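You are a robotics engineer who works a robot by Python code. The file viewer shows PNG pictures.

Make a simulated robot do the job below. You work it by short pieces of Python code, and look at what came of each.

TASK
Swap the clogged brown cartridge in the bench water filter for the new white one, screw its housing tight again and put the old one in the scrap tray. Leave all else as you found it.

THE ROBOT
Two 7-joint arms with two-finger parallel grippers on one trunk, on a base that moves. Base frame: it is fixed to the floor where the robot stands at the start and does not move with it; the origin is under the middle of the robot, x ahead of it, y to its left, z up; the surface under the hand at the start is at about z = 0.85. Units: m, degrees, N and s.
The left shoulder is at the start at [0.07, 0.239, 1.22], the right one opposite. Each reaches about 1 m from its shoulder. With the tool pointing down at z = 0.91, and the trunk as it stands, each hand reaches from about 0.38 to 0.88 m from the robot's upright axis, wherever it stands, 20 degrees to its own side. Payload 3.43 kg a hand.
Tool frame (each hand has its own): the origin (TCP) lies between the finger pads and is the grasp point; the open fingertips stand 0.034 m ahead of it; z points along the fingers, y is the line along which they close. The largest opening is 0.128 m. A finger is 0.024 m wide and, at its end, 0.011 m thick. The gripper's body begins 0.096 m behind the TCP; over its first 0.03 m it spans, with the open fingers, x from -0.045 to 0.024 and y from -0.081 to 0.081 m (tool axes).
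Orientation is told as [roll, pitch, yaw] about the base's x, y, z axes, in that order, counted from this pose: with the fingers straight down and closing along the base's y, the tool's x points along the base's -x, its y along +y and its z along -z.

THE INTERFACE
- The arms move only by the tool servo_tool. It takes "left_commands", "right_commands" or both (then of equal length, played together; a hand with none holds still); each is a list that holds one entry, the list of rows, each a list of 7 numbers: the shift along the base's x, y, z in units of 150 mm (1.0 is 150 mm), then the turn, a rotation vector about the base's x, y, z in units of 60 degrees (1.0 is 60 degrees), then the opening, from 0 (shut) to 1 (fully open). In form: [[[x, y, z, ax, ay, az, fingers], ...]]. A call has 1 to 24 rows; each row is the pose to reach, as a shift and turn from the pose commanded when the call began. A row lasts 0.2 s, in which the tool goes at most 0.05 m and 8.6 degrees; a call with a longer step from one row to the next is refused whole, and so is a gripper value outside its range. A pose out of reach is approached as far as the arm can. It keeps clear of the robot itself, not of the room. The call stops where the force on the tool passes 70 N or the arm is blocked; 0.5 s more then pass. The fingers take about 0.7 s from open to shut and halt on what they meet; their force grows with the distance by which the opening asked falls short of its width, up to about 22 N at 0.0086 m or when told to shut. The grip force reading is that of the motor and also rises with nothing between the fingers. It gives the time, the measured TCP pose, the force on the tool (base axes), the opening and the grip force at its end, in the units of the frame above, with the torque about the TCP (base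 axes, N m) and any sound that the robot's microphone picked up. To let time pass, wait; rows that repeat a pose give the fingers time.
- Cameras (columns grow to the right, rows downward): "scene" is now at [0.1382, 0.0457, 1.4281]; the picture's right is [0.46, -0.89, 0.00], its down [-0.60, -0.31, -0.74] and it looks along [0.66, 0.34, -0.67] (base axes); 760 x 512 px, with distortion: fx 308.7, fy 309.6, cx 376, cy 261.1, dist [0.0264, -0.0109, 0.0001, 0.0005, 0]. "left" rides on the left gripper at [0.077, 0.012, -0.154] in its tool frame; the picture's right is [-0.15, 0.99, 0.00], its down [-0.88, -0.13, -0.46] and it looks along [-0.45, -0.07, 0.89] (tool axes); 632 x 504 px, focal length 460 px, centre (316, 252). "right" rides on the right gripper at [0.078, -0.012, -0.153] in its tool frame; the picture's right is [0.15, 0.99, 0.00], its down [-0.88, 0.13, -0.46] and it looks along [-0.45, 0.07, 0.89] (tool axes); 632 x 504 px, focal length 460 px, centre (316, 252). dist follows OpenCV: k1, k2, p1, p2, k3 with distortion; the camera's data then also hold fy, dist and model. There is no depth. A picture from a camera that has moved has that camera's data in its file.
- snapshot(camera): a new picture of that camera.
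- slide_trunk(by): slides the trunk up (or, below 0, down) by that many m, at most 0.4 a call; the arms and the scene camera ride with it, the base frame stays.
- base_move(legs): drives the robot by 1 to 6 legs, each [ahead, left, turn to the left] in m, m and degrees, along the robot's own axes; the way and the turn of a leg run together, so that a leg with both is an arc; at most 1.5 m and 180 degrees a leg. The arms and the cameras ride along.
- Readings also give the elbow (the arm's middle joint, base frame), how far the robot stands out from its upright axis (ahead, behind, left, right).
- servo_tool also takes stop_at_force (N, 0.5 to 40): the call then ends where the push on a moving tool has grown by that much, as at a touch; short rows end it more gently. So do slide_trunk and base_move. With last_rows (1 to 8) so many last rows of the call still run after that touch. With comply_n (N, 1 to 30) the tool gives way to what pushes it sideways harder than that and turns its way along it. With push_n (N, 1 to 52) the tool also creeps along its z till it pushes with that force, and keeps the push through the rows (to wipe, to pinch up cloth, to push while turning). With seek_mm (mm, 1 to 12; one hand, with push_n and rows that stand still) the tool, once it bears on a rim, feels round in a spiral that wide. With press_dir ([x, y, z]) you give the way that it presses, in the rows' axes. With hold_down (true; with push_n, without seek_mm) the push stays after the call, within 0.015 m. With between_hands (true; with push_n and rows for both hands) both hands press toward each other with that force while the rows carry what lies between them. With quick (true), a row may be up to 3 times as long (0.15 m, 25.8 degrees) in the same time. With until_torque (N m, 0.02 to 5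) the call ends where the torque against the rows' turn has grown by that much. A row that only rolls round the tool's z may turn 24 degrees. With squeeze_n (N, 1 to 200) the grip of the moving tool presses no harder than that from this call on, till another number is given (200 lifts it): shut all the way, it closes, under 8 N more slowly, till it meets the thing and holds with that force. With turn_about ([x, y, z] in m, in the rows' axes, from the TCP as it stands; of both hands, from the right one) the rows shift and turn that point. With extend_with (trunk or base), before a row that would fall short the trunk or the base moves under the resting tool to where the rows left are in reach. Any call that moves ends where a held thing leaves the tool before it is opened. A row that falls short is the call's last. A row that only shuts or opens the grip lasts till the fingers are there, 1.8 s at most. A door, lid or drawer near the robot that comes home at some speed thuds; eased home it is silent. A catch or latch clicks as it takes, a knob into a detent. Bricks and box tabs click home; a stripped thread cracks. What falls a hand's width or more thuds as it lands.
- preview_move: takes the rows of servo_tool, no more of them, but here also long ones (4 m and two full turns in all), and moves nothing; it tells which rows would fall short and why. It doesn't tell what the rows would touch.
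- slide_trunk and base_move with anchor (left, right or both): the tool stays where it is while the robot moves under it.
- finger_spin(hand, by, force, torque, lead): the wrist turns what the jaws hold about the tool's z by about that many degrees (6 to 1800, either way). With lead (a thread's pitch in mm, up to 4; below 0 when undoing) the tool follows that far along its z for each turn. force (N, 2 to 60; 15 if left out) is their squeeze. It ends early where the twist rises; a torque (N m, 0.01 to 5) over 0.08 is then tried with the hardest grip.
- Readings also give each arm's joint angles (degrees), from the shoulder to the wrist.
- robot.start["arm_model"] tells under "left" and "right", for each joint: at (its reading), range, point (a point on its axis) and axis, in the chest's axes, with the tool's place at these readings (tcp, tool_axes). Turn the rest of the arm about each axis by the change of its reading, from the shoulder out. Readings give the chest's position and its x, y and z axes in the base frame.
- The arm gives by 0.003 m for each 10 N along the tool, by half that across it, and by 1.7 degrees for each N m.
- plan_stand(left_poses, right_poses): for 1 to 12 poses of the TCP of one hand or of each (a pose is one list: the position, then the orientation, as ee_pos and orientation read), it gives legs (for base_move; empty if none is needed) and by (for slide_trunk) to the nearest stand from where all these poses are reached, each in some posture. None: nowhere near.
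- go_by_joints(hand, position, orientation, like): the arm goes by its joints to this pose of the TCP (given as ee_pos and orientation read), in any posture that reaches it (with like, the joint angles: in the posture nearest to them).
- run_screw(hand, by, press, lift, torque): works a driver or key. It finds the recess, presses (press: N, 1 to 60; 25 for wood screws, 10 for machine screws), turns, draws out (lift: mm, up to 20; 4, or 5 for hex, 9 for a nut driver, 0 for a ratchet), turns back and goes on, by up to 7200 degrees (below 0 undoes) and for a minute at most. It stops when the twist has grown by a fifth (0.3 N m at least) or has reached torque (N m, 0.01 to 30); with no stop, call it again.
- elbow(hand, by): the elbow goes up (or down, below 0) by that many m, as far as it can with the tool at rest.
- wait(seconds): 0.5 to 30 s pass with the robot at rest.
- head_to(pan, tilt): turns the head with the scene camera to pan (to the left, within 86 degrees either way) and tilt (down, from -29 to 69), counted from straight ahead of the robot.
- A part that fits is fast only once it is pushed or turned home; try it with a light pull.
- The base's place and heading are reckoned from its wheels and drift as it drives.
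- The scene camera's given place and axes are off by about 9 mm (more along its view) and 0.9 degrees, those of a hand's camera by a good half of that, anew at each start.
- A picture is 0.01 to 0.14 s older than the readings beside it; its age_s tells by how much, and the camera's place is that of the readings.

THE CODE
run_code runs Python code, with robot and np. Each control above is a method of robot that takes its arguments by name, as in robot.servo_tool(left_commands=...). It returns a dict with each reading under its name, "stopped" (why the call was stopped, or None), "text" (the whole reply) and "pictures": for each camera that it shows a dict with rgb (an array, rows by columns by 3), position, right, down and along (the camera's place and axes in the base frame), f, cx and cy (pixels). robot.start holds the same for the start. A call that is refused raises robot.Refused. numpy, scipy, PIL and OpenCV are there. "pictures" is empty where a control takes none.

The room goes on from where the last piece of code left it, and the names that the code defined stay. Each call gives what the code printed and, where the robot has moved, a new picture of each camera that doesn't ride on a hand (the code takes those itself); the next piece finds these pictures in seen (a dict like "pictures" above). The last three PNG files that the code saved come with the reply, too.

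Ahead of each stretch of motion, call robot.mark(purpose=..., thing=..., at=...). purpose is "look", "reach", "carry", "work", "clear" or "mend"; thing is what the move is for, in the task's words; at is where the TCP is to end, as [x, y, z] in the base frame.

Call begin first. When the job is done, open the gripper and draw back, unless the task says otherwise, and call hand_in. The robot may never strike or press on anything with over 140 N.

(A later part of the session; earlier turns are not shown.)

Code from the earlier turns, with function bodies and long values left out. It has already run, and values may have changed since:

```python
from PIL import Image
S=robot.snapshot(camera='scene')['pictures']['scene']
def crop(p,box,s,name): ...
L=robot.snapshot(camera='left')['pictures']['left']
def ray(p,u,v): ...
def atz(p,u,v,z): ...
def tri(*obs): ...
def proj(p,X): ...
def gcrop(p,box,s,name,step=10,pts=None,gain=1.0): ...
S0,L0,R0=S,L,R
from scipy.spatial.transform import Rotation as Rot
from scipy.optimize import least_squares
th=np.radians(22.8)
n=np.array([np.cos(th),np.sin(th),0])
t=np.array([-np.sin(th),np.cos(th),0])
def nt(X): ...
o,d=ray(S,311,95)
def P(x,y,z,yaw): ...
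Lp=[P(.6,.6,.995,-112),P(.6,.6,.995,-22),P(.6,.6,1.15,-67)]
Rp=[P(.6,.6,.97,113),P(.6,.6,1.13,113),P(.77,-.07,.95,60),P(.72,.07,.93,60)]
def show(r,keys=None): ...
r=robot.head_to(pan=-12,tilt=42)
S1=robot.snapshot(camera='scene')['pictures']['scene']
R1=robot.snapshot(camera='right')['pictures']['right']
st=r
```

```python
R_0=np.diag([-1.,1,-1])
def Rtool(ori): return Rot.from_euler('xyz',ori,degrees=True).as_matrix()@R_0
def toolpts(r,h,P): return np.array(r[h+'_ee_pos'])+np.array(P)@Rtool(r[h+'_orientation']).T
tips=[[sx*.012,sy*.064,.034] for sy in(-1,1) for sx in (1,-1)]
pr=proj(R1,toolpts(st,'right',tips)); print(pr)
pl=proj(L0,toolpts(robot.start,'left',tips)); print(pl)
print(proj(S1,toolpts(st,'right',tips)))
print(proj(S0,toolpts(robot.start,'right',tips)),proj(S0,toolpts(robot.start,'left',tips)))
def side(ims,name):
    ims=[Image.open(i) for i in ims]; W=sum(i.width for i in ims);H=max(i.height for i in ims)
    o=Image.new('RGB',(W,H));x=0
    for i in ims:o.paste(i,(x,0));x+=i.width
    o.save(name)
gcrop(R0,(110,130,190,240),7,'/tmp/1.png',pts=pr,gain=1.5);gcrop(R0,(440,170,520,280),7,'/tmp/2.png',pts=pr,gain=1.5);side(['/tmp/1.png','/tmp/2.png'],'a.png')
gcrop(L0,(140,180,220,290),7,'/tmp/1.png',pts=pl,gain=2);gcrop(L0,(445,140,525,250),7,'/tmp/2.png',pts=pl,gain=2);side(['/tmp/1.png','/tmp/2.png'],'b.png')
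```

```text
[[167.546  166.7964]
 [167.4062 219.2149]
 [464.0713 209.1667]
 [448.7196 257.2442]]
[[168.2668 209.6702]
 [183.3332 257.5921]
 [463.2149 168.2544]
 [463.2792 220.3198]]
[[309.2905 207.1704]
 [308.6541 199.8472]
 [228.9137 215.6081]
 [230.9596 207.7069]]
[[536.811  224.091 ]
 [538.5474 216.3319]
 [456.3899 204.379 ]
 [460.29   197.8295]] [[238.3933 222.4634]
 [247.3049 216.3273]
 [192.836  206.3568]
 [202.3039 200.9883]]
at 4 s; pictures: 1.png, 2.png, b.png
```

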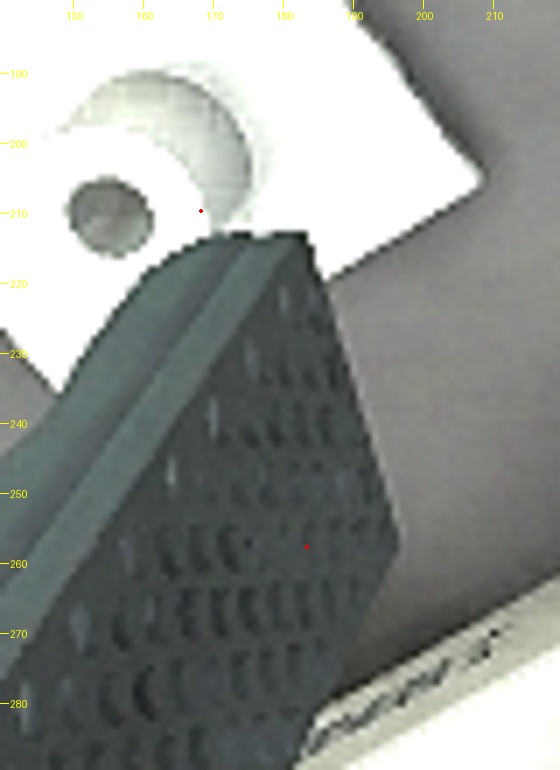

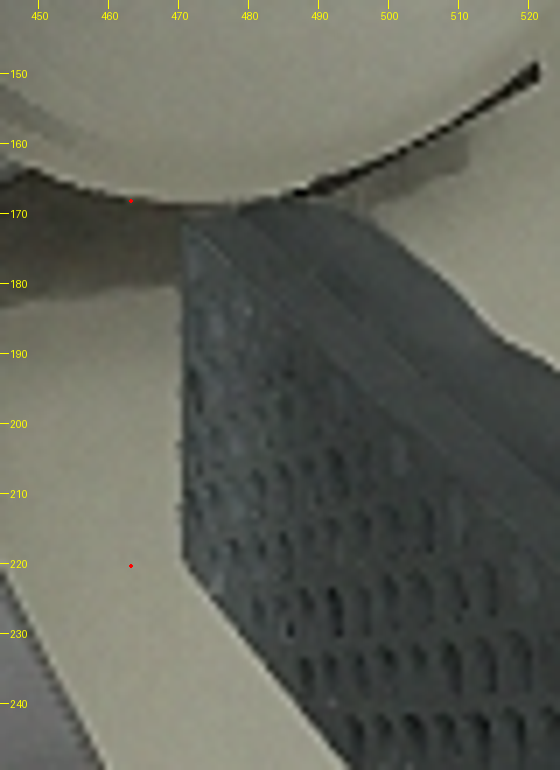

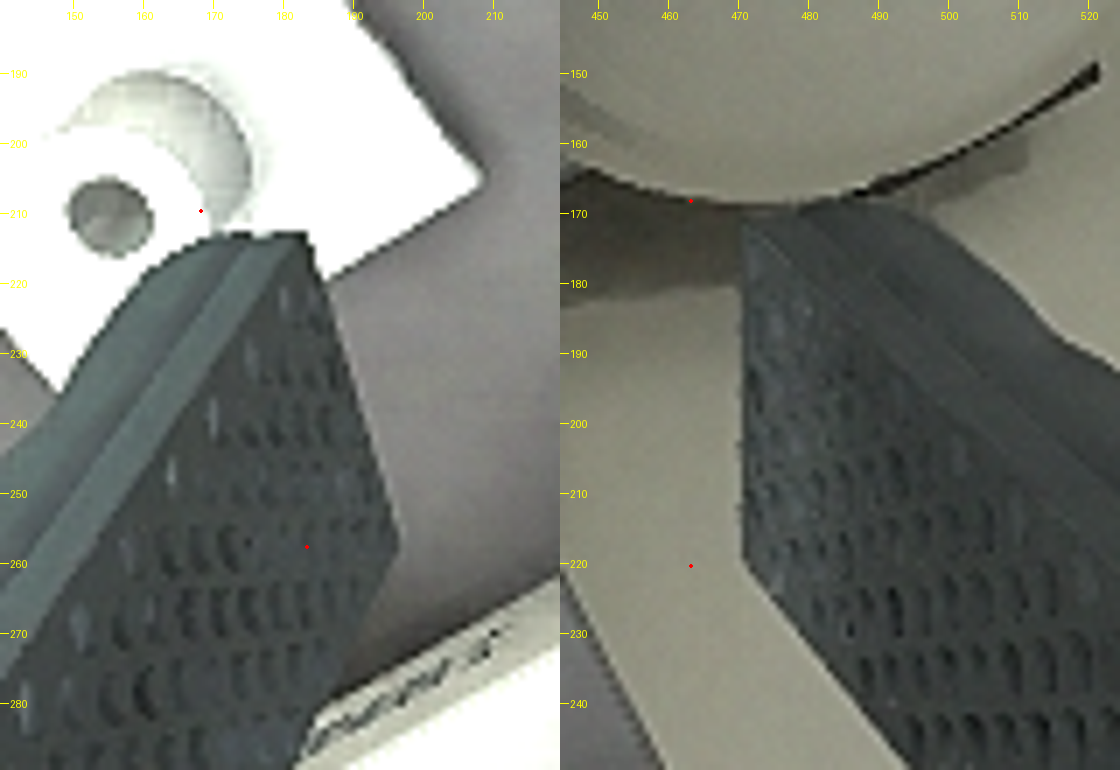

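```python
def zoom(p,box,s,step=10,pts=None,gain=1.0):
    gcrop(p,box,s,'/tmp/z.png',step,pts,gain); im=Image.open('/tmp/z.png').copy()
    import os; os.remove('/tmp/z.png'); return im
def side(ims,name):
    W=sum(i.width for i in ims);H=max(i.height for i in ims)
    o=Image.new('RGB',(W,H));x=0
    for i in ims:o.paste(i,(x,0));x+=i.width
    o.save(name)
side([zoom(R1,(110,130,190,240),7,pts=pr,gain=1.5),zoom(R0,(440,170,520,280),7,pts=pr,gain=1.5)],'a.png')
ps=np.vstack([proj(S0,toolpts(robot.start,'right',tips)),proj(S0,toolpts(robot.start,'left',tips))])
side([zoom(S0,(185,185,215,230),10,pts=ps,gain=1.6),zoom(S0,(230,185,260,230),10,pts=ps,gain=1.6),zoom(S0,(445,185,475,230),10,pts=ps,gain=1.6),zoom(S0,(525,185,555,230),10,pts=ps,gain=1.6)],'b.png')
side([zoom(R0,(490,0,632,260),4,20,gain=1.1),zoom(R1,(10,30,160,200),4,20,gain=1.3)],'c.png')
```

```text
at 4 s; pictures: a.png, b.png, c.png
```

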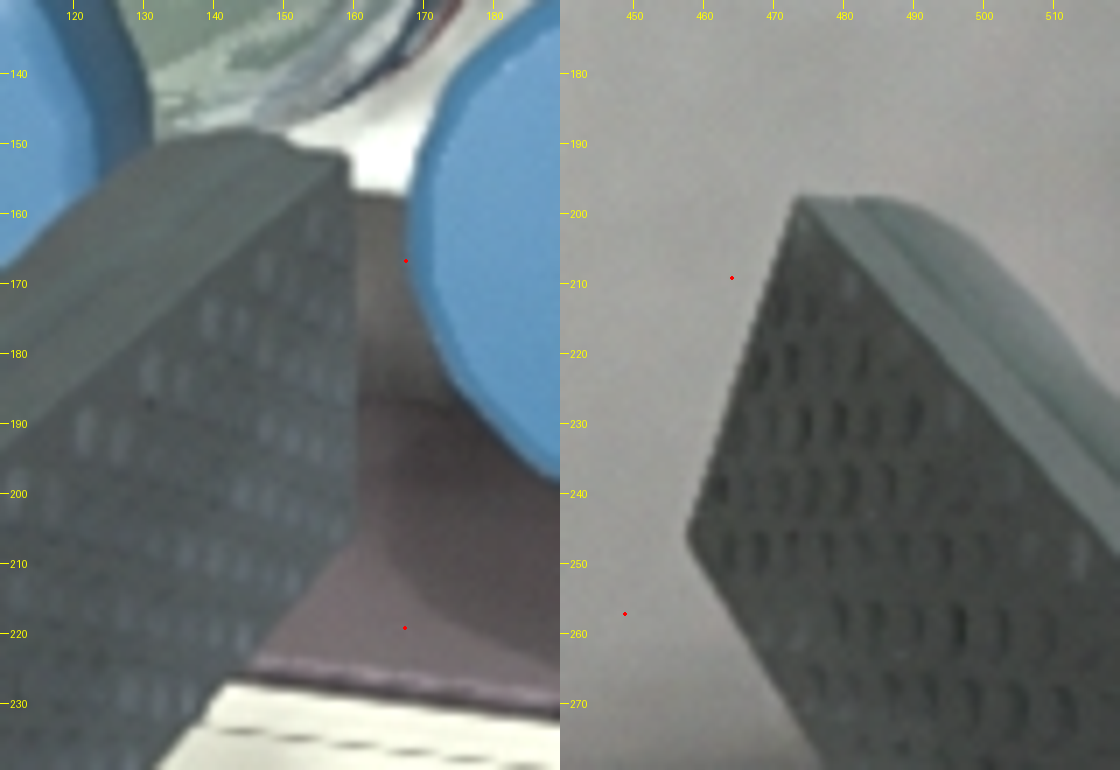

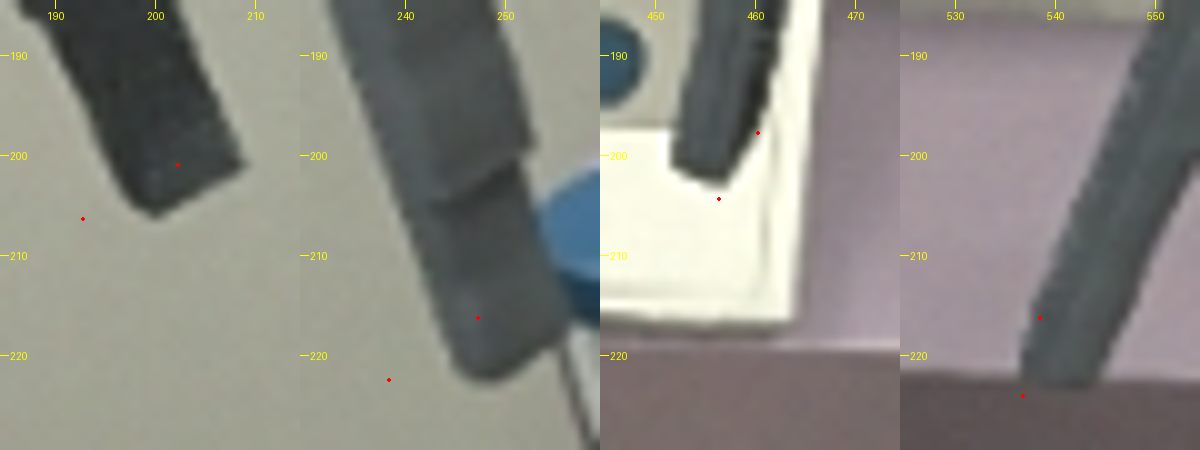

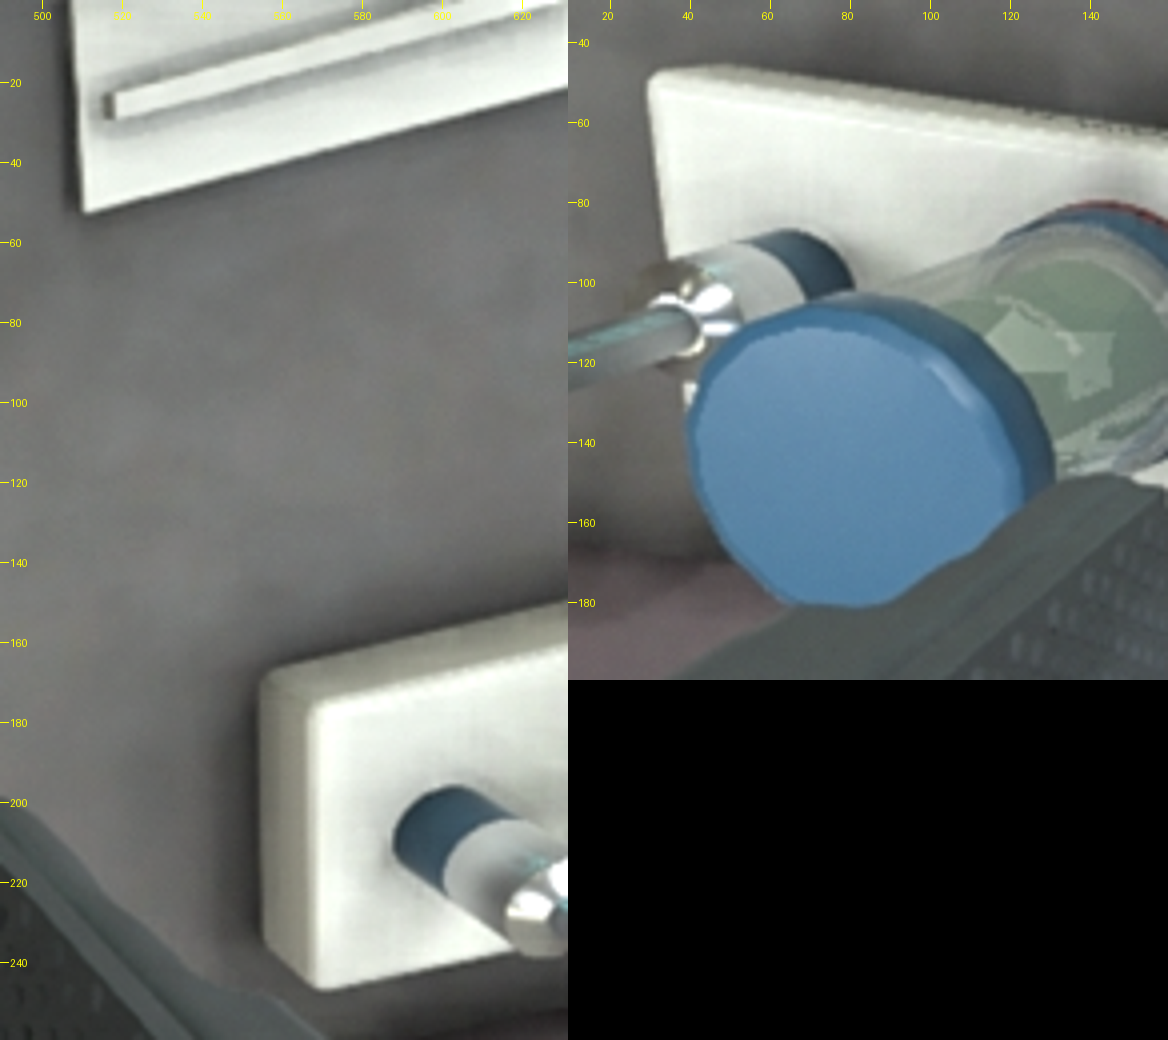

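```python
def corr(p,c,drift=None):
    q=dict(p); M=np.stack([p['right'],p['down'],p['along']],1)
    U,_,Vt=np.linalg.svd(M); M=U@Vt
    pos=np.array(p['position'])+M@c[3:6]; M=M@Rot.from_rotvec(c[:3]).as_matrix()
    if drift is not None:
        Rz=Rot.from_rotvec([0,0,drift[2]]).as_matrix(); pos=Rz@pos+np.array([drift[0],drift[1],0]); M=Rz@M
    q['position']=pos;q['right'],q['down'],q['along']=M.T
    q['f']=p['f']*(1+c[6])
    if 'fy' in p:q['fy']=p['fy']*(1+c[6])
    return q
PICS={'S0':(S0,'S',0),'L0':(L0,'L',0),'R0':(R0,'R',0),'S1':(S1,'S',1),'R1':(R1,'R',1)}
OBS={
'cap1':{'S0':(264.6,206.3),'L0':(370.5,333),'S1':(281.3,251.8),'R1':(331,182.5)},
'cap2':{'S0':(297.2,207.6),'S1':(322.6,246.8),'R1':(208,165.5)},
'cap3':{'S0':(331.2,209.6),'S1':(361.8,241.5),'R1':(81.5,145.5)},
'peg':{'S0':(315.3,284.2),'L0':(155,210.5),'S1':(359.3,329.3)},
'pl_bl':{'S0':(305.5,282),'L0':(208.5,205),'S1':(342.6,329),'R1':(231,9.5)},
'pl_fl':{'S0':(290,327.7),'L0':(107,71),'S1':(352.3,388.7)},
'pl_br':{'S0':(384,308),'R0':(510.5,52.7),'S1':(442,339)},
'new':{'S0':(551.7,259.2),'R0':(141,270.5)},
'b_fr':{'S0':(373.8,263),'R0':(566.5,174.5),'S1':(408.7,290.5),'R1':(29.5,48)},
'b_fl':{'S0':(256,257.5),'L0':(373,184),'S1':(273.8,311.8),'R1':(380.5,99.5)},
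'flange':{'L0':(415,208),'R1':(388,149),'S1':(268.7,306.7)},
't1':{'S0':(465,303),'R0':(322,114)},'t2':{'S0':(505,299),'R0':(232,156)},'t3':{'S0':(483,257),'R0':(296,278)},'t4':{'S0':(449,259),'R0':(376,246)},
}
tR0=toolpts(robot.start,'right',tips);tL0=toolpts(robot.start,'left',tips);tR1=toolpts(st,'right',tips)
FIX=[('R0',tR0[0],(159.8,152),.8),('R0',tR0[1],(160.3,206.5),1),('R0',tR0[2],(473.5,197.7),.8),('R0',tR0[3],(457.5,246.3),.8),
('L0',tL0[0],(183,212.5),.8),('L0',tL0[1],(196.5,257),.8),('L0',tL0[2],(470.5,170.3),.8),('L0',tL0[3],(470.5,220),.8),
('S0',tR0[0],(536.3,223),1),('S0',tR0[2],(456.8,203.3),1),('S0',tL0[2],(200,206.3),1),('S0',tL0[3],(209,201),1),('S0',tL0[0],(245,221.7),1.5),
('S1',tR1[2],(235,215.5),1),('S1',tR1[3],(236.5,208.5),1.5),('S1',tR1[0],(312.3,206.3),1.5)]
ZP={'pl_bl':(0.853,.004),'pl_fl':(0.853,.004),'pl_br':(0.853,.004)}
def BA(verbose=True):
    names=list(OBS); X0=np.array([tri(*[(PICS[k][0],*uv) for k,uv in OBS[nm].items()])[0] for nm in names])
    def un(x): return {'S':x[0:7],'L':x[7:14],'R':x[14:21]},x[21:24],x[24:].reshape(-1,3)
    def res(x,lab=False):
        C,dr,X=un(x); cams={k:corr(p,C[c],dr if e==0 else None) for k,(p,c,e) in PICS.items()}
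        camn={k:corr(p,C[c]) for k,(p,c,e) in PICS.items()}
        out=[];labs=[]
        for nm,x3 in zip(names,X):
            for k,uv in OBS[nm].items():
                e=(proj(cams[k],x3)[0]-uv[:2]); out+=list(e/(0.6 if k[0]=='S' else 1.0)); labs.append((nm,k,e.round(1)))
            if nm in ZP: out.append((x3[2]-ZP[nm][0])/ZP[nm][1])
        for k,x3,uv,s in FIX:
            e=proj(camn[k],x3)[0]-uv; out+=list(e/s); labs.append(('fix',k,e.round(1)))
        for c,sc in (('S',1),('L',.6),('R',.6)):
            out+=list(C[c]/(np.array([.01,.01,.01,.006,.006,.012,.003])*sc))
        out+=list(dr/[.006,.006,.008])
        return labs if lab else np.array(out)
    s=least_squares(res,np.r_[np.zeros(24),X0.ravel()],loss='soft_l1',x_scale=0.001)
    C,dr,X=un(s.x); cov=np.linalg.inv(s.jac.T@s.jac); sd=np.sqrt(np.diag(cov))[24:].reshape(-1,3)
    if verbose:
        print('cost',s.cost,'drift',dr)
        for c in C: print(c,np.degrees(C[c][:3]),C[c][3:])
        for nm,x3,d in zip(names,X,sd): print(nm,x3,d)
        print([l for l in res(s.x,True) if np.abs(l[2]).max()>1.2])
    return C,dr,dict(zip(names,X))
C,dr,PT=BA()
```

```text
cost 21.81062308745497 drift [-0.0002  0.0008 -0.    ]
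S [-0.1819 -0.5661  0.0366] [ 0.0017  0.0014 -0.0117 -0.001 ]
L [0.0985 0.1173 0.3106] [-0.0054  0.0003 -0.0051 -0.0001]
R [-0.0588  0.0949 -0.0355] [-0.0005  0.005   0.0112 -0.0001]
cap1 [0.5872 0.5956 1.0164] [0.0013 0.0009 0.002 ]
cap2 [0.6188 0.5161 1.0189] [0.0013 0.0008 0.0019]
cap3 [0.6497 0.4378 1.0192] [0.0013 0.0009 0.0018]
peg [0.5276 0.4211 0.8766] [0.0015 0.0011 0.0021]
pl_bl [0.538  0.4635 0.8532] [0.0013 0.001  0.002 ]
pl_fl [0.4087 0.4088 0.852 ] [0.0012 0.0013 0.0019]
pl_br [0.5549 0.2434 0.8526] [0.0019 0.0015 0.0023]
new [ 0.7792 -0.0692  0.9586] [0.0041 0.0022 0.0043]
b_fr [0.6554 0.3272 0.8794] [0.0016 0.0014 0.0016]
b_fl [0.5314 0.6188 0.8821] [0.0014 0.0011 0.0028]
flange [0.5716 0.6599 0.8474] [0.002  0.0016 0.0049]
t1 [0.6315 0.0752 0.8829] [0.0025 0.0015 0.0035]
t2 [ 0.6827 -0.0043  0.8859] [0.0031 0.0017 0.0039]
t3 [0.8121 0.0746 0.8807] [0.0048 0.0021 0.0058]
t4 [0.7577 0.153  0.8856] [0.0036 0.0021 0.0048]
[('flange', 'L0', array([ 0.2, -1.4])), ('fix', 'R0', array([-0. , -1.3])), ('fix', 'R0', array([-0.6,  1.4])), ('fix', 'L0', array([0.5, 1.3]))]
at 4 s; pictures: none, as the robot has not moved
```

```python
def cam(p,c): return corr(p,C[c])
print('cap dia',np.linalg.norm(atz(cam(R1,'R'),291.5,182,1.015)-atz(cam(R1,'R'),371,182,1.015)))
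print('cap lower edge z',[proj(cam(S1,'S'),PT['cap1']*[1,1,0]+[0,0,z]-0.028*np.array([.84,.54,0]))[0] for z in (1.018,1.0,0.995,0.9,0.885)])
print('sheet corner',nt(tri((cam(S1,'S'),326.3,244.5),(cam(R1,'R'),209.5,236))[0]))
from scipy.interpolate import CubicSpline, PchipInterpolator
cur=st
def pose(h,r=None):
    r=r or cur; return np.array(r[h+'_ee_pos']),Rot.from_euler('xyz',r[h+'_orientation'],degrees=True)
def prof(N,ramp=3):
    v=np.array([min(1,(i+.7)/ramp,(N-1-i+.7)/ramp) for i in range(N)]); return np.cumsum(v)/v.sum()
def path(h,pts,yaw=None,op=None,op0=None,N=None,vmax=.045,wmax=8.0,ramp=3,blend=.03,p0=None,r0=None,opwin=(0,1),rotwin=(0,1),ori=None):
    """rows along a polyline with rounded corners"""
    P0,Q0=pose(h)
    if p0 is not None:P0=np.array(p0)
    if r0 is not None:Q0=r0
    W=[P0]+[np.array(p,float) for p in pts]; D=[W[0]]
    for i in range(1,len(W)-1):
        a,b,c=W[i-1],W[i],W[i+1]; bl=blend[i-1] if hasattr(blend,'__len__') else blend
        d1=min(bl,np.linalg.norm(b-a)*(.5 if i>1 else .95));d2=min(bl,np.linalg.norm(c-b)*(.5 if i<len(W)-2 else .95))
        A=b+(a-b)/np.linalg.norm(a-b)*d1;B=b+(c-b)/np.linalg.norm(c-b)*d2
        D+=[(1-s)**2*A+2*s*(1-s)*b+s*s*B for s in np.linspace(0,1,12)]
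    D.append(W[-1]);D=np.array(D);s=np.r_[0,np.cumsum(np.linalg.norm(np.diff(D,axis=0),axis=1))]+np.arange(len(D))*1e-9
    Q1=Q0 if yaw is None else Rot.from_euler('xyz',[0,0,yaw],degrees=True)
    if ori is not None: Q1=Rot.from_euler('xyz',ori,degrees=True)
    rv=np.degrees((Q1*Q0.inv()).as_rotvec())
    win=lambda u,w:np.clip((u-w[0])/(w[1]-w[0]),0,1)
    if N is None:
        N=1
        while True:
            u=np.r_[0,prof(N,ramp)]
            if np.diff(u).max()*s[-1]<=vmax and np.diff(win(u,rotwin)).max()*np.linalg.norm(rv)<=wmax:break
            N+=1
    u=prof(N,ramp)
    o1=op; o0=op if op0 is None else op0
    rows=[]
    for ui in u:
        p=np.array([np.interp(ui*s[-1],s,D[:,k]) for k in range(3)])
        rows.append([*((p-P0)/.15),*(rv*win(ui,rotwin)/60),o0+(o1-o0)*win(ui,opwin)])
    return [[float(x) for x in r] for r in rows]
def brief(r,hs=('left','right')):
    print('t',r.get('clock'),'stopped:',r['stopped'])
    for h in hs: print(h,r[h+'_ee_pos'],r[h+'_orientation'],'F',r[h+'_contact_force'],'T',r[h+'_torque'],'w',r[h+'_gripper_width'],r[h+'_grip_force'],'j',r[h+'_joint angles'])
    std=('clock','left_','right_','trunk travel','robot x','stands out','chest','head pan')
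    for l in r['text'].split('\n'):
        if not l.startswith(std): print('>>',l)
def go(left=None,right=None,**kw):
    global cur
    a={}
    if left is not None:a['left_commands']=[left]
    if right is not None:a['right_commands']=[right]
    cur=robot.servo_tool(**a,**kw); brief(cur,[h for h,x in (('left',left),('right',right)) if x is not None]); return cur
def snap(c): return robot.snapshot(camera=c)['pictures'][c]
H=PT['cap1'].copy()
rl=path('left',[[H[0],H[1],1.08]],yaw=-80,op=0.68,op0=1.0)
wait_r=0.62*n-0.02*t+[0,0,1.13]
rr=path('right',[wait_r],yaw=-37,op=0.55,op0=1.0,N=len(rl))
print(len(rl)); print(robot.preview_move(left_commands=[rl],right_commands=[rr])['text'])
```

```text
cap dia 0.055831699417943075
cap lower edge z [array([283.5197, 260.384 ]), array([285.3294, 266.9009]), array([285.8195, 268.6671]), array([294.215 , 299.0049]), array([295.3996, 303.2982])]
sheet corner [0.8549 0.2275 0.956 ]
16
left hand would fall short: row 13, 14, 15, 16 (row 13: joint 1, 2 at its end (1 is at the shoulder); short by 0.036 m and 7.0 degrees; the last pose is in reach with the trunk moved by 0.2 m; with extend_with the robot looks for a place from which the rows are in reach)
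at 4 s; pictures: scene
```

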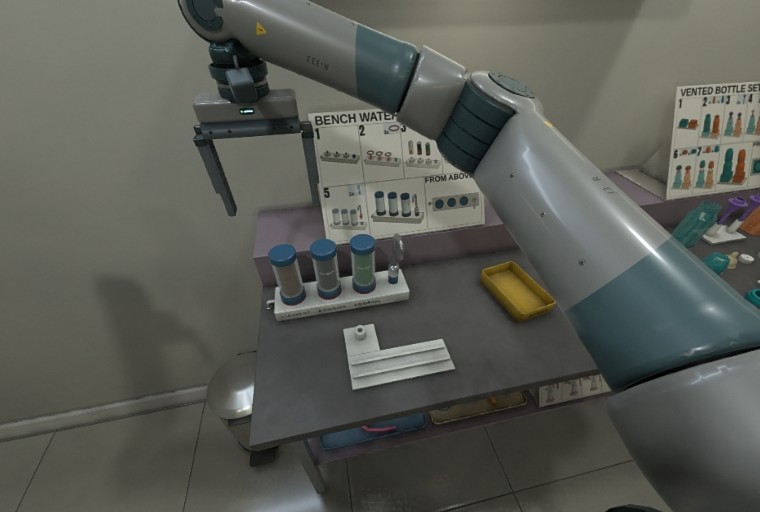

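```python
AM=robot.start['arm_model']
def fk(h,q,r=None,dz=0):
    r=r or cur; m=AM[h]; T=np.eye(4); el=None
    for i in range(7):
        Rm=Rot.from_rotvec(np.array(m['axis'][i])/np.linalg.norm(m['axis'][i])*np.radians(q[i]-m['at'][i])).as_matrix(); p=np.array(m['point'][i])
        if i==3: el=(T@np.r_[p,1])[:3]
        A=np.eye(4);A[:3,:3]=Rm;A[:3,3]=p-Rm@p;T=T@A
    Cx=np.array(r['chest axes']).T; cp=np.array(r['chest position'])+[0,0,dz]
    return cp+Cx@(T@np.r_[m['tcp'],1])[:3],Cx@T[:3,:3]@np.array(m['tool_axes']).T,cp+Cx@el
print(fk('left',cur['left_joint angles']),fk('right',cur['right_joint angles']))
def ik(h,p,ori,q0,dz=0,w=.002):
    rg=np.array(AM[h]['range']); Rt=Rtool(ori); mid=rg.mean(1);half=(rg[:,1]-rg[:,0])/2
    def f(q):
        P_,R_,e=fk(h,q,dz=dz); return np.r_[(P_-p)*10,Rot.from_matrix(R_@Rt.T).as_rotvec()*3,w*((q-mid)/half)**3*5]
    s=least_squares(f,np.clip(q0,rg[:,0]+1,rg[:,1]-1),bounds=(rg[:,0],rg[:,1]))
    return s.x.round(0),round(float(np.linalg.norm(s.fun[:6])),3),fk(h,s.x,dz=dz)[2].round(2)
for dz in (0,0.1,0.2):
    print('dz',dz)
    for p,y in [((H[0],H[1],1.008),-80),((H[0],H[1],1.16),-80),(H*[1,1,0]+0.3*t-0.05*n+[0,0,1.16],-60)]:
        print(' L',ik('left',np.array(p),[0,0,y],np.array([90,20,70,80,90,-100,-30.]),dz))
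    for p,y in [((H[0],H[1],0.98),-37),((H[0],H[1],1.09),-37),((.72,.075,.95),-37),((.779,-.069,.95),-37)]:
        print(' R',ik('right',np.array(p),[0,0,y],np.array(cur['right_joint angles']),dz))
```

```text
(array([0.2293, 0.9853, 1.1105]), array([[-0.9247, -0.3808,  0.0002],
       [-0.3808,  0.9246,  0.0009],
       [-0.0006,  0.0008, -1.    ]]), array([-0.1023,  0.9186,  1.3522])) (array([0.5595, 0.5654, 1.1819]), array([[-0.9255, -0.3786,  0.0026],
       [-0.3786,  0.9255,  0.0009],
       [-0.0029, -0.0001, -1.    ]]), array([0.5558, 0.247 , 1.3032]))
dz 0
 L (array([ 98.,  22., -99.,  87.,  98., -84., -39.]), 0.0, array([0.31, 0.79, 1.27]))
 L (array([ 113.,   20., -100.,   80.,  111.,  -92.,  -43.]), 0.0, array([0.3 , 0.77, 1.37]))
 L (array([ 118.,   53., -105.,   93.,  107.,  -97.,  -44.]), 0.0, array([0.1 , 0.92, 1.34]))
 R (array([  96.,    1., -101.,   70.,  -81.,   82.,  -53.]), 0.0, array([0.56, 0.26, 1.26]))
 R (array([ 107.,    0., -102.,   68.,  -70.,   86.,  -56.]), 0.0, array([0.54, 0.26, 1.34]))
 R (array([ 90.,  65., -96.,  99., -91.,  85., -86.]), 0.0, array([ 0.51, -0.19,  1.22]))
 R (array([  88.,   71.,  -92.,   81.,  -90.,   86., -110.]), 0.0, array([ 0.48, -0.22,  1.21]))
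dz 0.1
 L (array([ 87.,  22., -98.,  86.,  88., -81., -38.]), 0.0, array([0.32, 0.79, 1.3 ]))
 L (array([ 103.,   21., -100.,   86.,  103.,  -86.,  -40.]), 0.0, array([0.31, 0.79, 1.41]))
 L (array([ 105.,   56., -101.,   98.,   99.,  -91.,  -41.]), 0.0, array([0.1 , 0.93, 1.38]))
 R (array([  85.,    1., -100.,   68.,  -90.,   79.,  -53.]), 0.0, array([0.55, 0.27, 1.28]))
 R (array([  97.,    1., -101.,   70.,  -80.,   82.,  -53.]), 0.0, array([0.56, 0.26, 1.37]))
 R (array([ 76.,  63., -91.,  96., -98.,  77., -87.]), 0.0, array([ 0.51, -0.18,  1.26]))
 R (array([  73.,   68.,  -86.,   77.,  -93.,   76., -111.]), 0.0, array([ 0.48, -0.21,  1.27]))
dz 0.2
 L (array([ 76.,  20., -95.,  80.,  78., -78., -40.]), 0.0, array([0.31, 0.78, 1.32]))
 L (array([ 93.,  22., -99.,  87.,  93., -83., -38.]), 0.0, array([0.32, 0.79, 1.44]))
 L (array([ 91.,  57., -96.,  99.,  90., -85., -40.]), 0.0, array([0.1 , 0.94, 1.42]))
 R (array([ 75.,  -1., -99.,  60., -99.,  76., -57.]), 0.0, array([0.53, 0.27, 1.3 ]))
 R (array([  86.,    1., -100.,   68.,  -90.,   79.,  -53.]), 0.0, array([0.56, 0.26, 1.39]))
 R (array([  64.,   59.,  -88.,   88., -104.,   70.,  -89.]), 0.0, array([ 0.51, -0.16,  1.31]))
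 R (array([  61.,   63.,  -83.,   69.,  -95.,   68., -114.]), 0.0, array([ 0.49, -0.19,  1.32]))
at 4 s; pictures: none, as the robot has not moved
```

```python
q0=np.array(cur['left_joint angles']); 
for zt in (1.09,1.12):
    q1=ik('left',np.array([H[0],H[1],zt]),[0,0,-80],np.array([100,20,-99,85,100,-85,-40.]))[0]; print(q1)
    for s in np.linspace(0,1,11):
        p,Rm,e=fk('left',q0+(q1-q0)*s); print(round(s,1),nt(p),'z axis',nt(Rm[:,2]).round(2),'elbow',nt(e).round(2))
rr=path('right',[wait_r],yaw=-37,op=0.55,op0=1.0)
print(len(rr),robot.preview_move(right_commands=[rr])['text'])
```

```text
[ 106.   21. -100.   84.  106.  -88.  -41.]
0.0 [0.5932 0.8195 1.1105] z axis [ 0.  0. -1.] elbow [0.26 0.89 1.35]
0.1 [0.5727 0.8405 1.0685] z axis [ 0.03 -0.14 -0.99] elbow [0.23 0.91 1.29]
0.2 [0.5725 0.8289 1.0183] z axis [ 0.04 -0.28 -0.96] elbow [0.22 0.91 1.23]
0.3 [0.5929 0.7876 0.9733] z axis [ 0.04 -0.42 -0.91] elbow [0.25 0.91 1.17]
0.4 [0.628  0.7227 0.9441] z axis [ 0.01 -0.52 -0.85] elbow [0.29 0.89 1.12]
0.5 [0.668  0.6426 0.9357] z axis [-0.05 -0.58 -0.82] elbow [0.35 0.86 1.1 ]
0.6 [0.7039 0.5569 0.947 ] z axis [-0.12 -0.57 -0.81] elbow [0.42 0.82 1.1 ]
0.7 [0.7304 0.4751 0.9723] z axis [-0.17 -0.51 -0.84] elbow [0.49 0.78 1.12]
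0.8 [0.7474 0.4055 1.0055] z axis [-0.18 -0.38 -0.9 ] elbow [0.54 0.72 1.18]
0.9 [0.7593 0.3539 1.0431] z axis [-0.13 -0.21 -0.97] elbow [0.58 0.67 1.25]
1.0 [0.7714 0.323  1.0865] z axis [-0.01  0.   -1.  ] elbow [0.59 0.6  1.33]
[ 109.   21. -100.   83.  108.  -89.  -42.]
0.0 [0.5932 0.8195 1.1105] z axis [ 0.  0. -1.] elbow [0.26 0.89 1.35]
0.1 [0.5731 0.8403 1.0707] z axis [ 0.03 -0.14 -0.99] elbow [0.23 0.91 1.29]
0.2 [0.5738 0.8286 1.0227] z axis [ 0.05 -0.29 -0.96] elbow [0.22 0.91 1.23]
0.3 [0.5956 0.7873 0.9803] z axis [ 0.05 -0.43 -0.9 ] elbow [0.25 0.91 1.17]
0.4 [0.6321 0.7225 0.9542] z axis [ 0.02 -0.53 -0.85] elbow [0.29 0.89 1.12]
0.5 [0.6732 0.6426 0.9494] z axis [-0.04 -0.59 -0.81] elbow [0.36 0.86 1.1 ]
0.6 [0.7098 0.5573 0.9645] z axis [-0.11 -0.58 -0.8 ] elbow [0.43 0.82 1.1 ]
0.7 [0.7363 0.476  0.9937] z axis [-0.16 -0.52 -0.84] elbow [0.49 0.78 1.14]
0.8 [0.7529 0.4068 1.0306] z axis [-0.17 -0.39 -0.9 ] elbow [0.55 0.72 1.19]
0.9 [0.7636 0.3555 1.0718] z axis [-0.12 -0.22 -0.97] elbow [0.58 0.67 1.27]
1.0 [0.7737 0.3248 1.1188] z axis [ 0.   -0.01 -1.  ] elbow [0.58 0.6  1.35]
11 every row is in reach
at 4 s; pictures: scene
```

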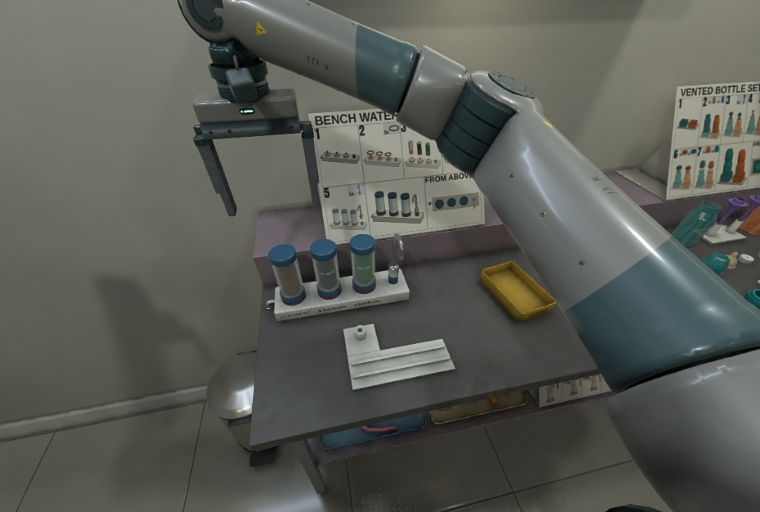

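```python
def W(a,b,z): return a*n+b*t+np.array([0,0,z])
for via in [W(.66,.66,1.05),W(.64,.72,1.0),W(.62,.76,0.95),W(.75,.75,1.09),W(.82,.65,1.09),W(.75,.72,1.02)]:
    rl=path('left',[via,[H[0],H[1],1.08]],yaw=-80,op=0.68,op0=1.0,blend=.12)
    rr=path('right',[wait_r],yaw=-37,op=0.55,op0=1.0,N=len(rl))
    print(nt(via),len(rl),robot.preview_move(left_commands=[rl],right_commands=[rr])['text'][:150])
```

```text
[0.66 0.66 1.05] 16 left hand would fall short: row 13, 14, 15, 16 (row 13: joint 1, 2 at its end (1 is at the shoulder); short by 0.037 m and 7.0 degrees; the last pose 
[0.64 0.72 1.  ] 16 left hand would fall short: row 13, 14, 15, 16 (row 13: joint 1, 2 at its end (1 is at the shoulder); short by 0.038 m and 7.0 degrees; the last pose 
[0.62 0.76 0.95] 17 left hand would fall short: row 14, 15, 16, 17 (row 14: joint 1, 2 at its end (1 is at the shoulder); short by 0.04 m and 6.0 degrees; the last pose i
[0.75 0.75 1.09] 16 left hand would fall short: row 13, 14, 15, 16 (row 13: joint 1, 2 at its end (1 is at the shoulder); short by 0.045 m and 8.0 degrees; the last pose 
[0.82 0.65 1.09] 16 left hand would fall short: row 12, 13, 14, 15, 16 (row 12: joint 1, 2 at its end (1 is at the shoulder); short by 0.028 m and 5.0 degrees; the last p
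[0.75 0.72 1.02] 16 left hand would fall short: row 12, 13, 14, 15, 16 (row 12: joint 1, 2 at its end (1 is at the shoulder); short by 0.006 m and 1.0 degrees; the last p
at 4 s; pictures: scene
```

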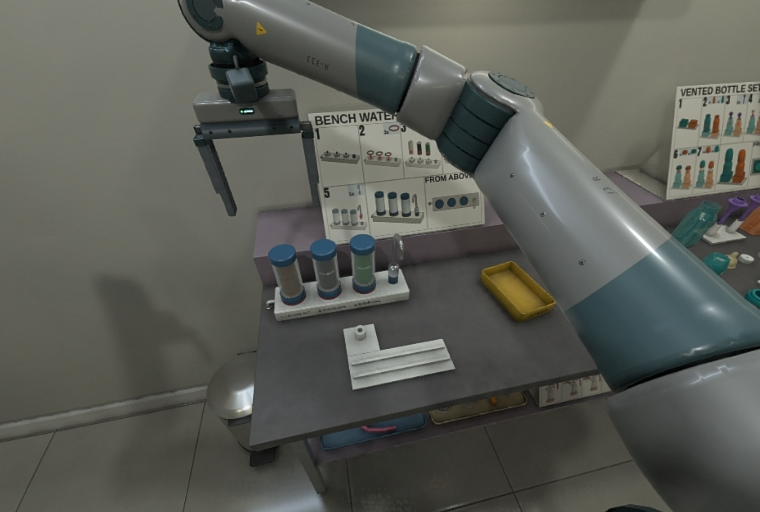

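```python
tgt=W(.72,.58,1.10)
q1=ik('left',tgt,[0,0,-50],np.array([100,40,-99,85,100,-85,-40.])); print(q1)
robot.mark(purpose='reach',thing='housing of the brown cartridge',at=[float(H[0]),float(H[1]),1.009])
try:
    cur=robot.go_by_joints(hand='left',position=[float(x) for x in tgt],orientation=[0,0,-50],like=[float(x) for x in q1[0]]); brief(cur)
except robot.Refused as e: print('refused',e)
```

```text
(array([ 111.,   52., -102.,   99.,  103.,  -92.,  -27.]), 0.0, array([0.12, 0.92, 1.32]))
t 10.9 stopped: None
left [0.4396, 0.8127, 1.0998] [-0.1, 0.2, -50.1] F [-0.2, 0.8, 0.5] T [-0.02, 0.01, -0.01] w 0.1281 0.1 j [107.9, 52.7, -97.4, 100.0, 101.6, -95.1, -25.4]
right [0.562, 0.5672, 1.1795] [-0.1, 0.2, 22.3] F [-0.1, 0.8, 0.1] T [0.01, -0.01, 0.0] w 0.1282 0.1 j [100.0, 2.7, -73.0, 73.5, -85.1, 109.4, -106.8]
at 11 s; pictures: scene
```

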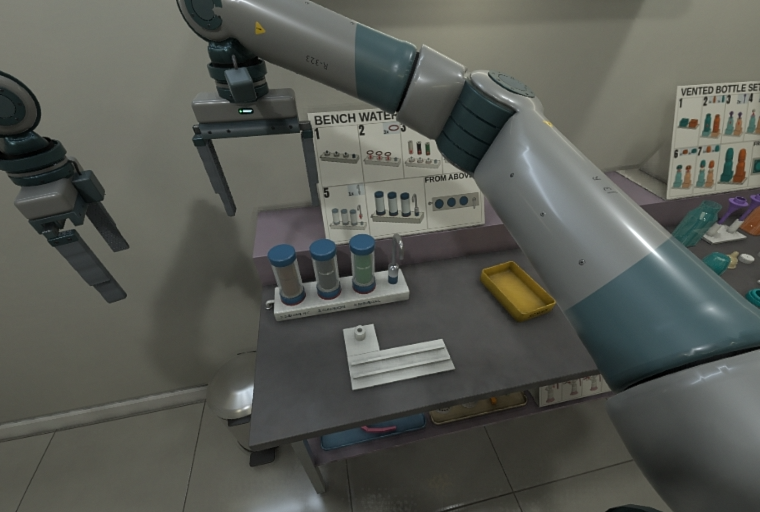

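```python
L2=snap('left'); st2=cur
rr=path('right',[wait_r],yaw=-37,op=0.55,op0=1.0)
rl=path('left',[[H[0],H[1],1.075]],yaw=-85,op=0.66,op0=1.0,N=len(rr))
pv=robot.preview_move(left_commands=[rl],right_commands=[rr])['text']; print(len(rr),pv)
if pv.startswith('every'):
    go(left=rl,right=rr)
    L3=snap('left');R3=snap('right');S3=snap('scene'); st3=cur
    side([Image.fromarray(L2['rgb']),Image.fromarray(R3['rgb'])],'a.png')
    gcrop(L3,(160,130,480,400),3.5,'b.png',20,pts=proj(cam(L3,'L'),[H,PT['cap2']]),gain=1.5)
```

```text
11 every row is in reach
t 14.7 stopped: None
left [0.5864, 0.5963, 1.0757] [-0.1, -0.2, -84.8] F [0.1, 0.8, 0.0] T [0.02, -0.04, -0.01] w 0.0841 0.1 j [102.3, 22.3, -94.7, 86.4, 101.4, -90.4, -43.6]
right [0.5759, 0.2215, 1.128] [-0.1, 0.1, -37.0] F [0.4, 0.1, 0.0] T [-0.01, 0.02, -0.02] w 0.0709 0.1 j [106.3, 52.0, -86.4, 119.2, -73.1, 99.2, -51.7]
>> left joints allow a turn about the tool's z of: [120.0, -240.0]
>> right joints allow a turn about the tool's z of: [230.0, -120.0]
at 15 s; pictures: scene, a.png, b.png
```

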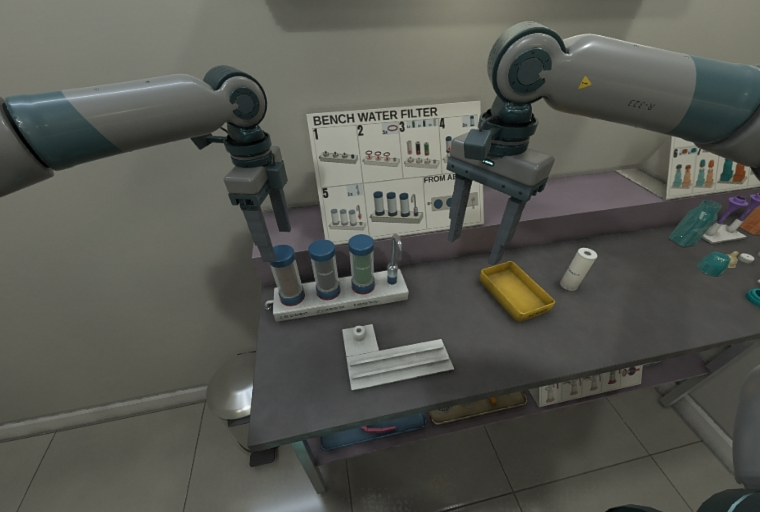

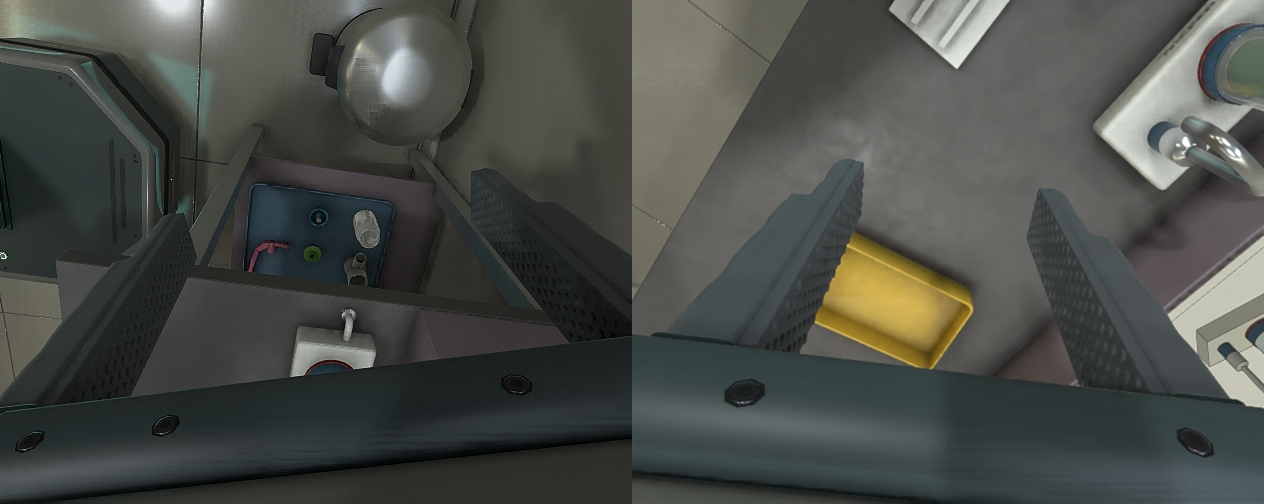

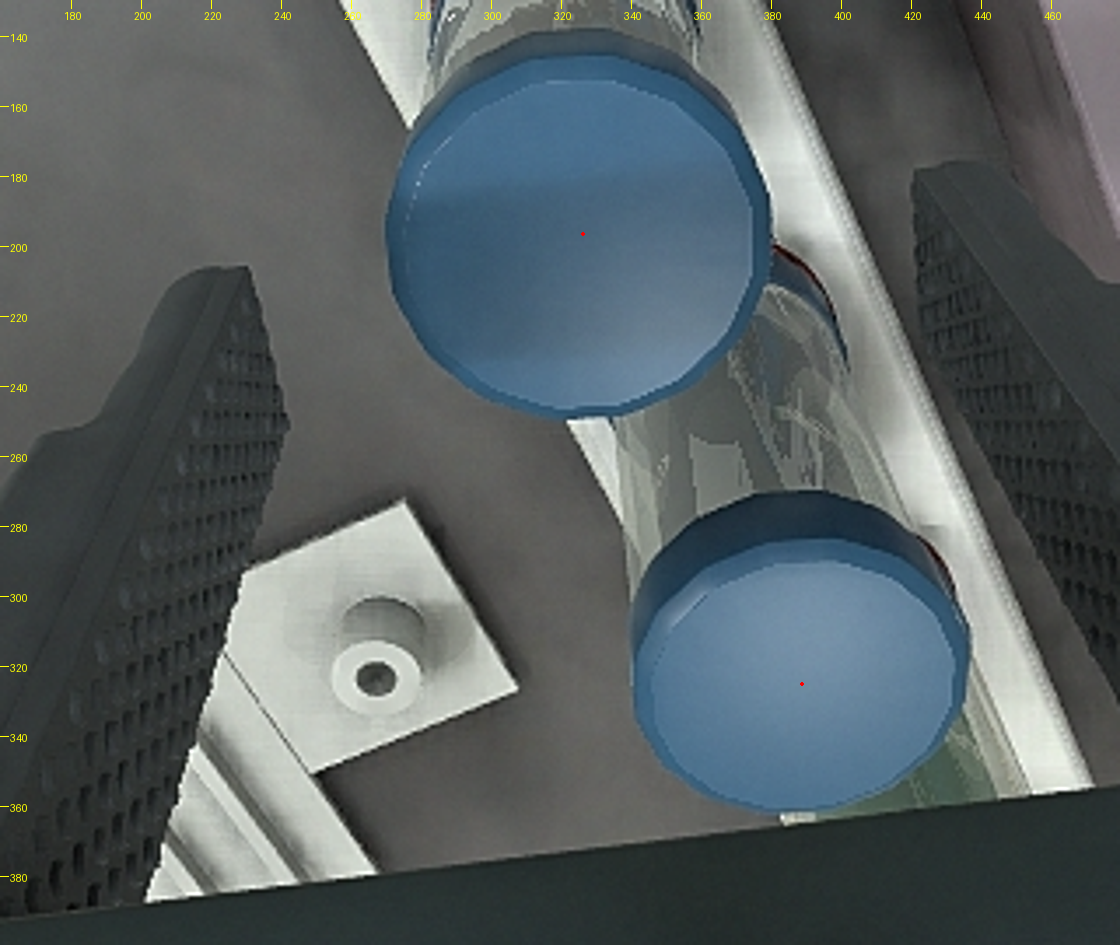

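```python
PICS.update({'L2':(L2,'L',1),'L3':(L3,'L',1),'R3':(R3,'R',1),'S3':(S3,'S',1)})
def circ(p,uvs,z):
    X=np.array([atz(p,u,v,z)[:2] for u,v in uvs]); A=np.c_[2*X,np.ones(len(X))]; s=np.linalg.lstsq(A,(X**2).sum(1),rcond=None)[0]
    r=np.sqrt(s[2]+s[0]**2+s[1]**2); return np.r_[s[:2],z],r,np.std(np.linalg.norm(X-s[:2],axis=1))
f=lambda pts,box,s:[(x/s+box[0]-.5,y/s+box[1]-.5) for x,y in pts]
c1=circ(cam(L3,'L'),f([(548,80),(615,80),(680,103),(728,147),(752,205),(752,262),(725,322),(678,370),(615,403),(548,405),(480,378),(430,325),(405,262),(408,205),(432,152),(482,105)],(160,130),3.5),1.018);print(c1,proj(cam(L3,'L'),c1[0]))
OBS['cap1']['L3']=tuple(proj(cam(L3,'L'),c1[0])[0]); OBS['cap2']['L3']=(388.5,325)
OBS['peg']['L3']=(267,323.5);OBS['pl_bl']['L3']=(275,272);OBS['pl_br']['R3']=(325.5,68.5)
OBS['b_fr']['R3']=(462,128); OBS['flange']['L2']=(348.5,315)
gcrop(S3,(470,235,610,330),7,'a.png',gain=1.3,pts=proj(cam(S3,'S'),[PT[k] for k in ('new','t1','t2','t3','t4')]))
gcrop(S3,(235,215,425,345),6,'b.png',gain=1.3,pts=proj(cam(S3,'S'),[PT[k] for k in ('cap1','cap2','cap3','peg','pl_bl')]))
gcrop(R3,(180,0,632,380),2.5,'c.png',20,pts=proj(cam(R3,'R'),list(PT.values())))
```

```text
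(array([0.5864, 0.5941, 1.018 ]), np.float64(0.0249110430086377), np.float64(0.00031204347672556833)) [[324.8704 200.4498]]
at 15 s; pictures: a.png, b.png, c.png
```

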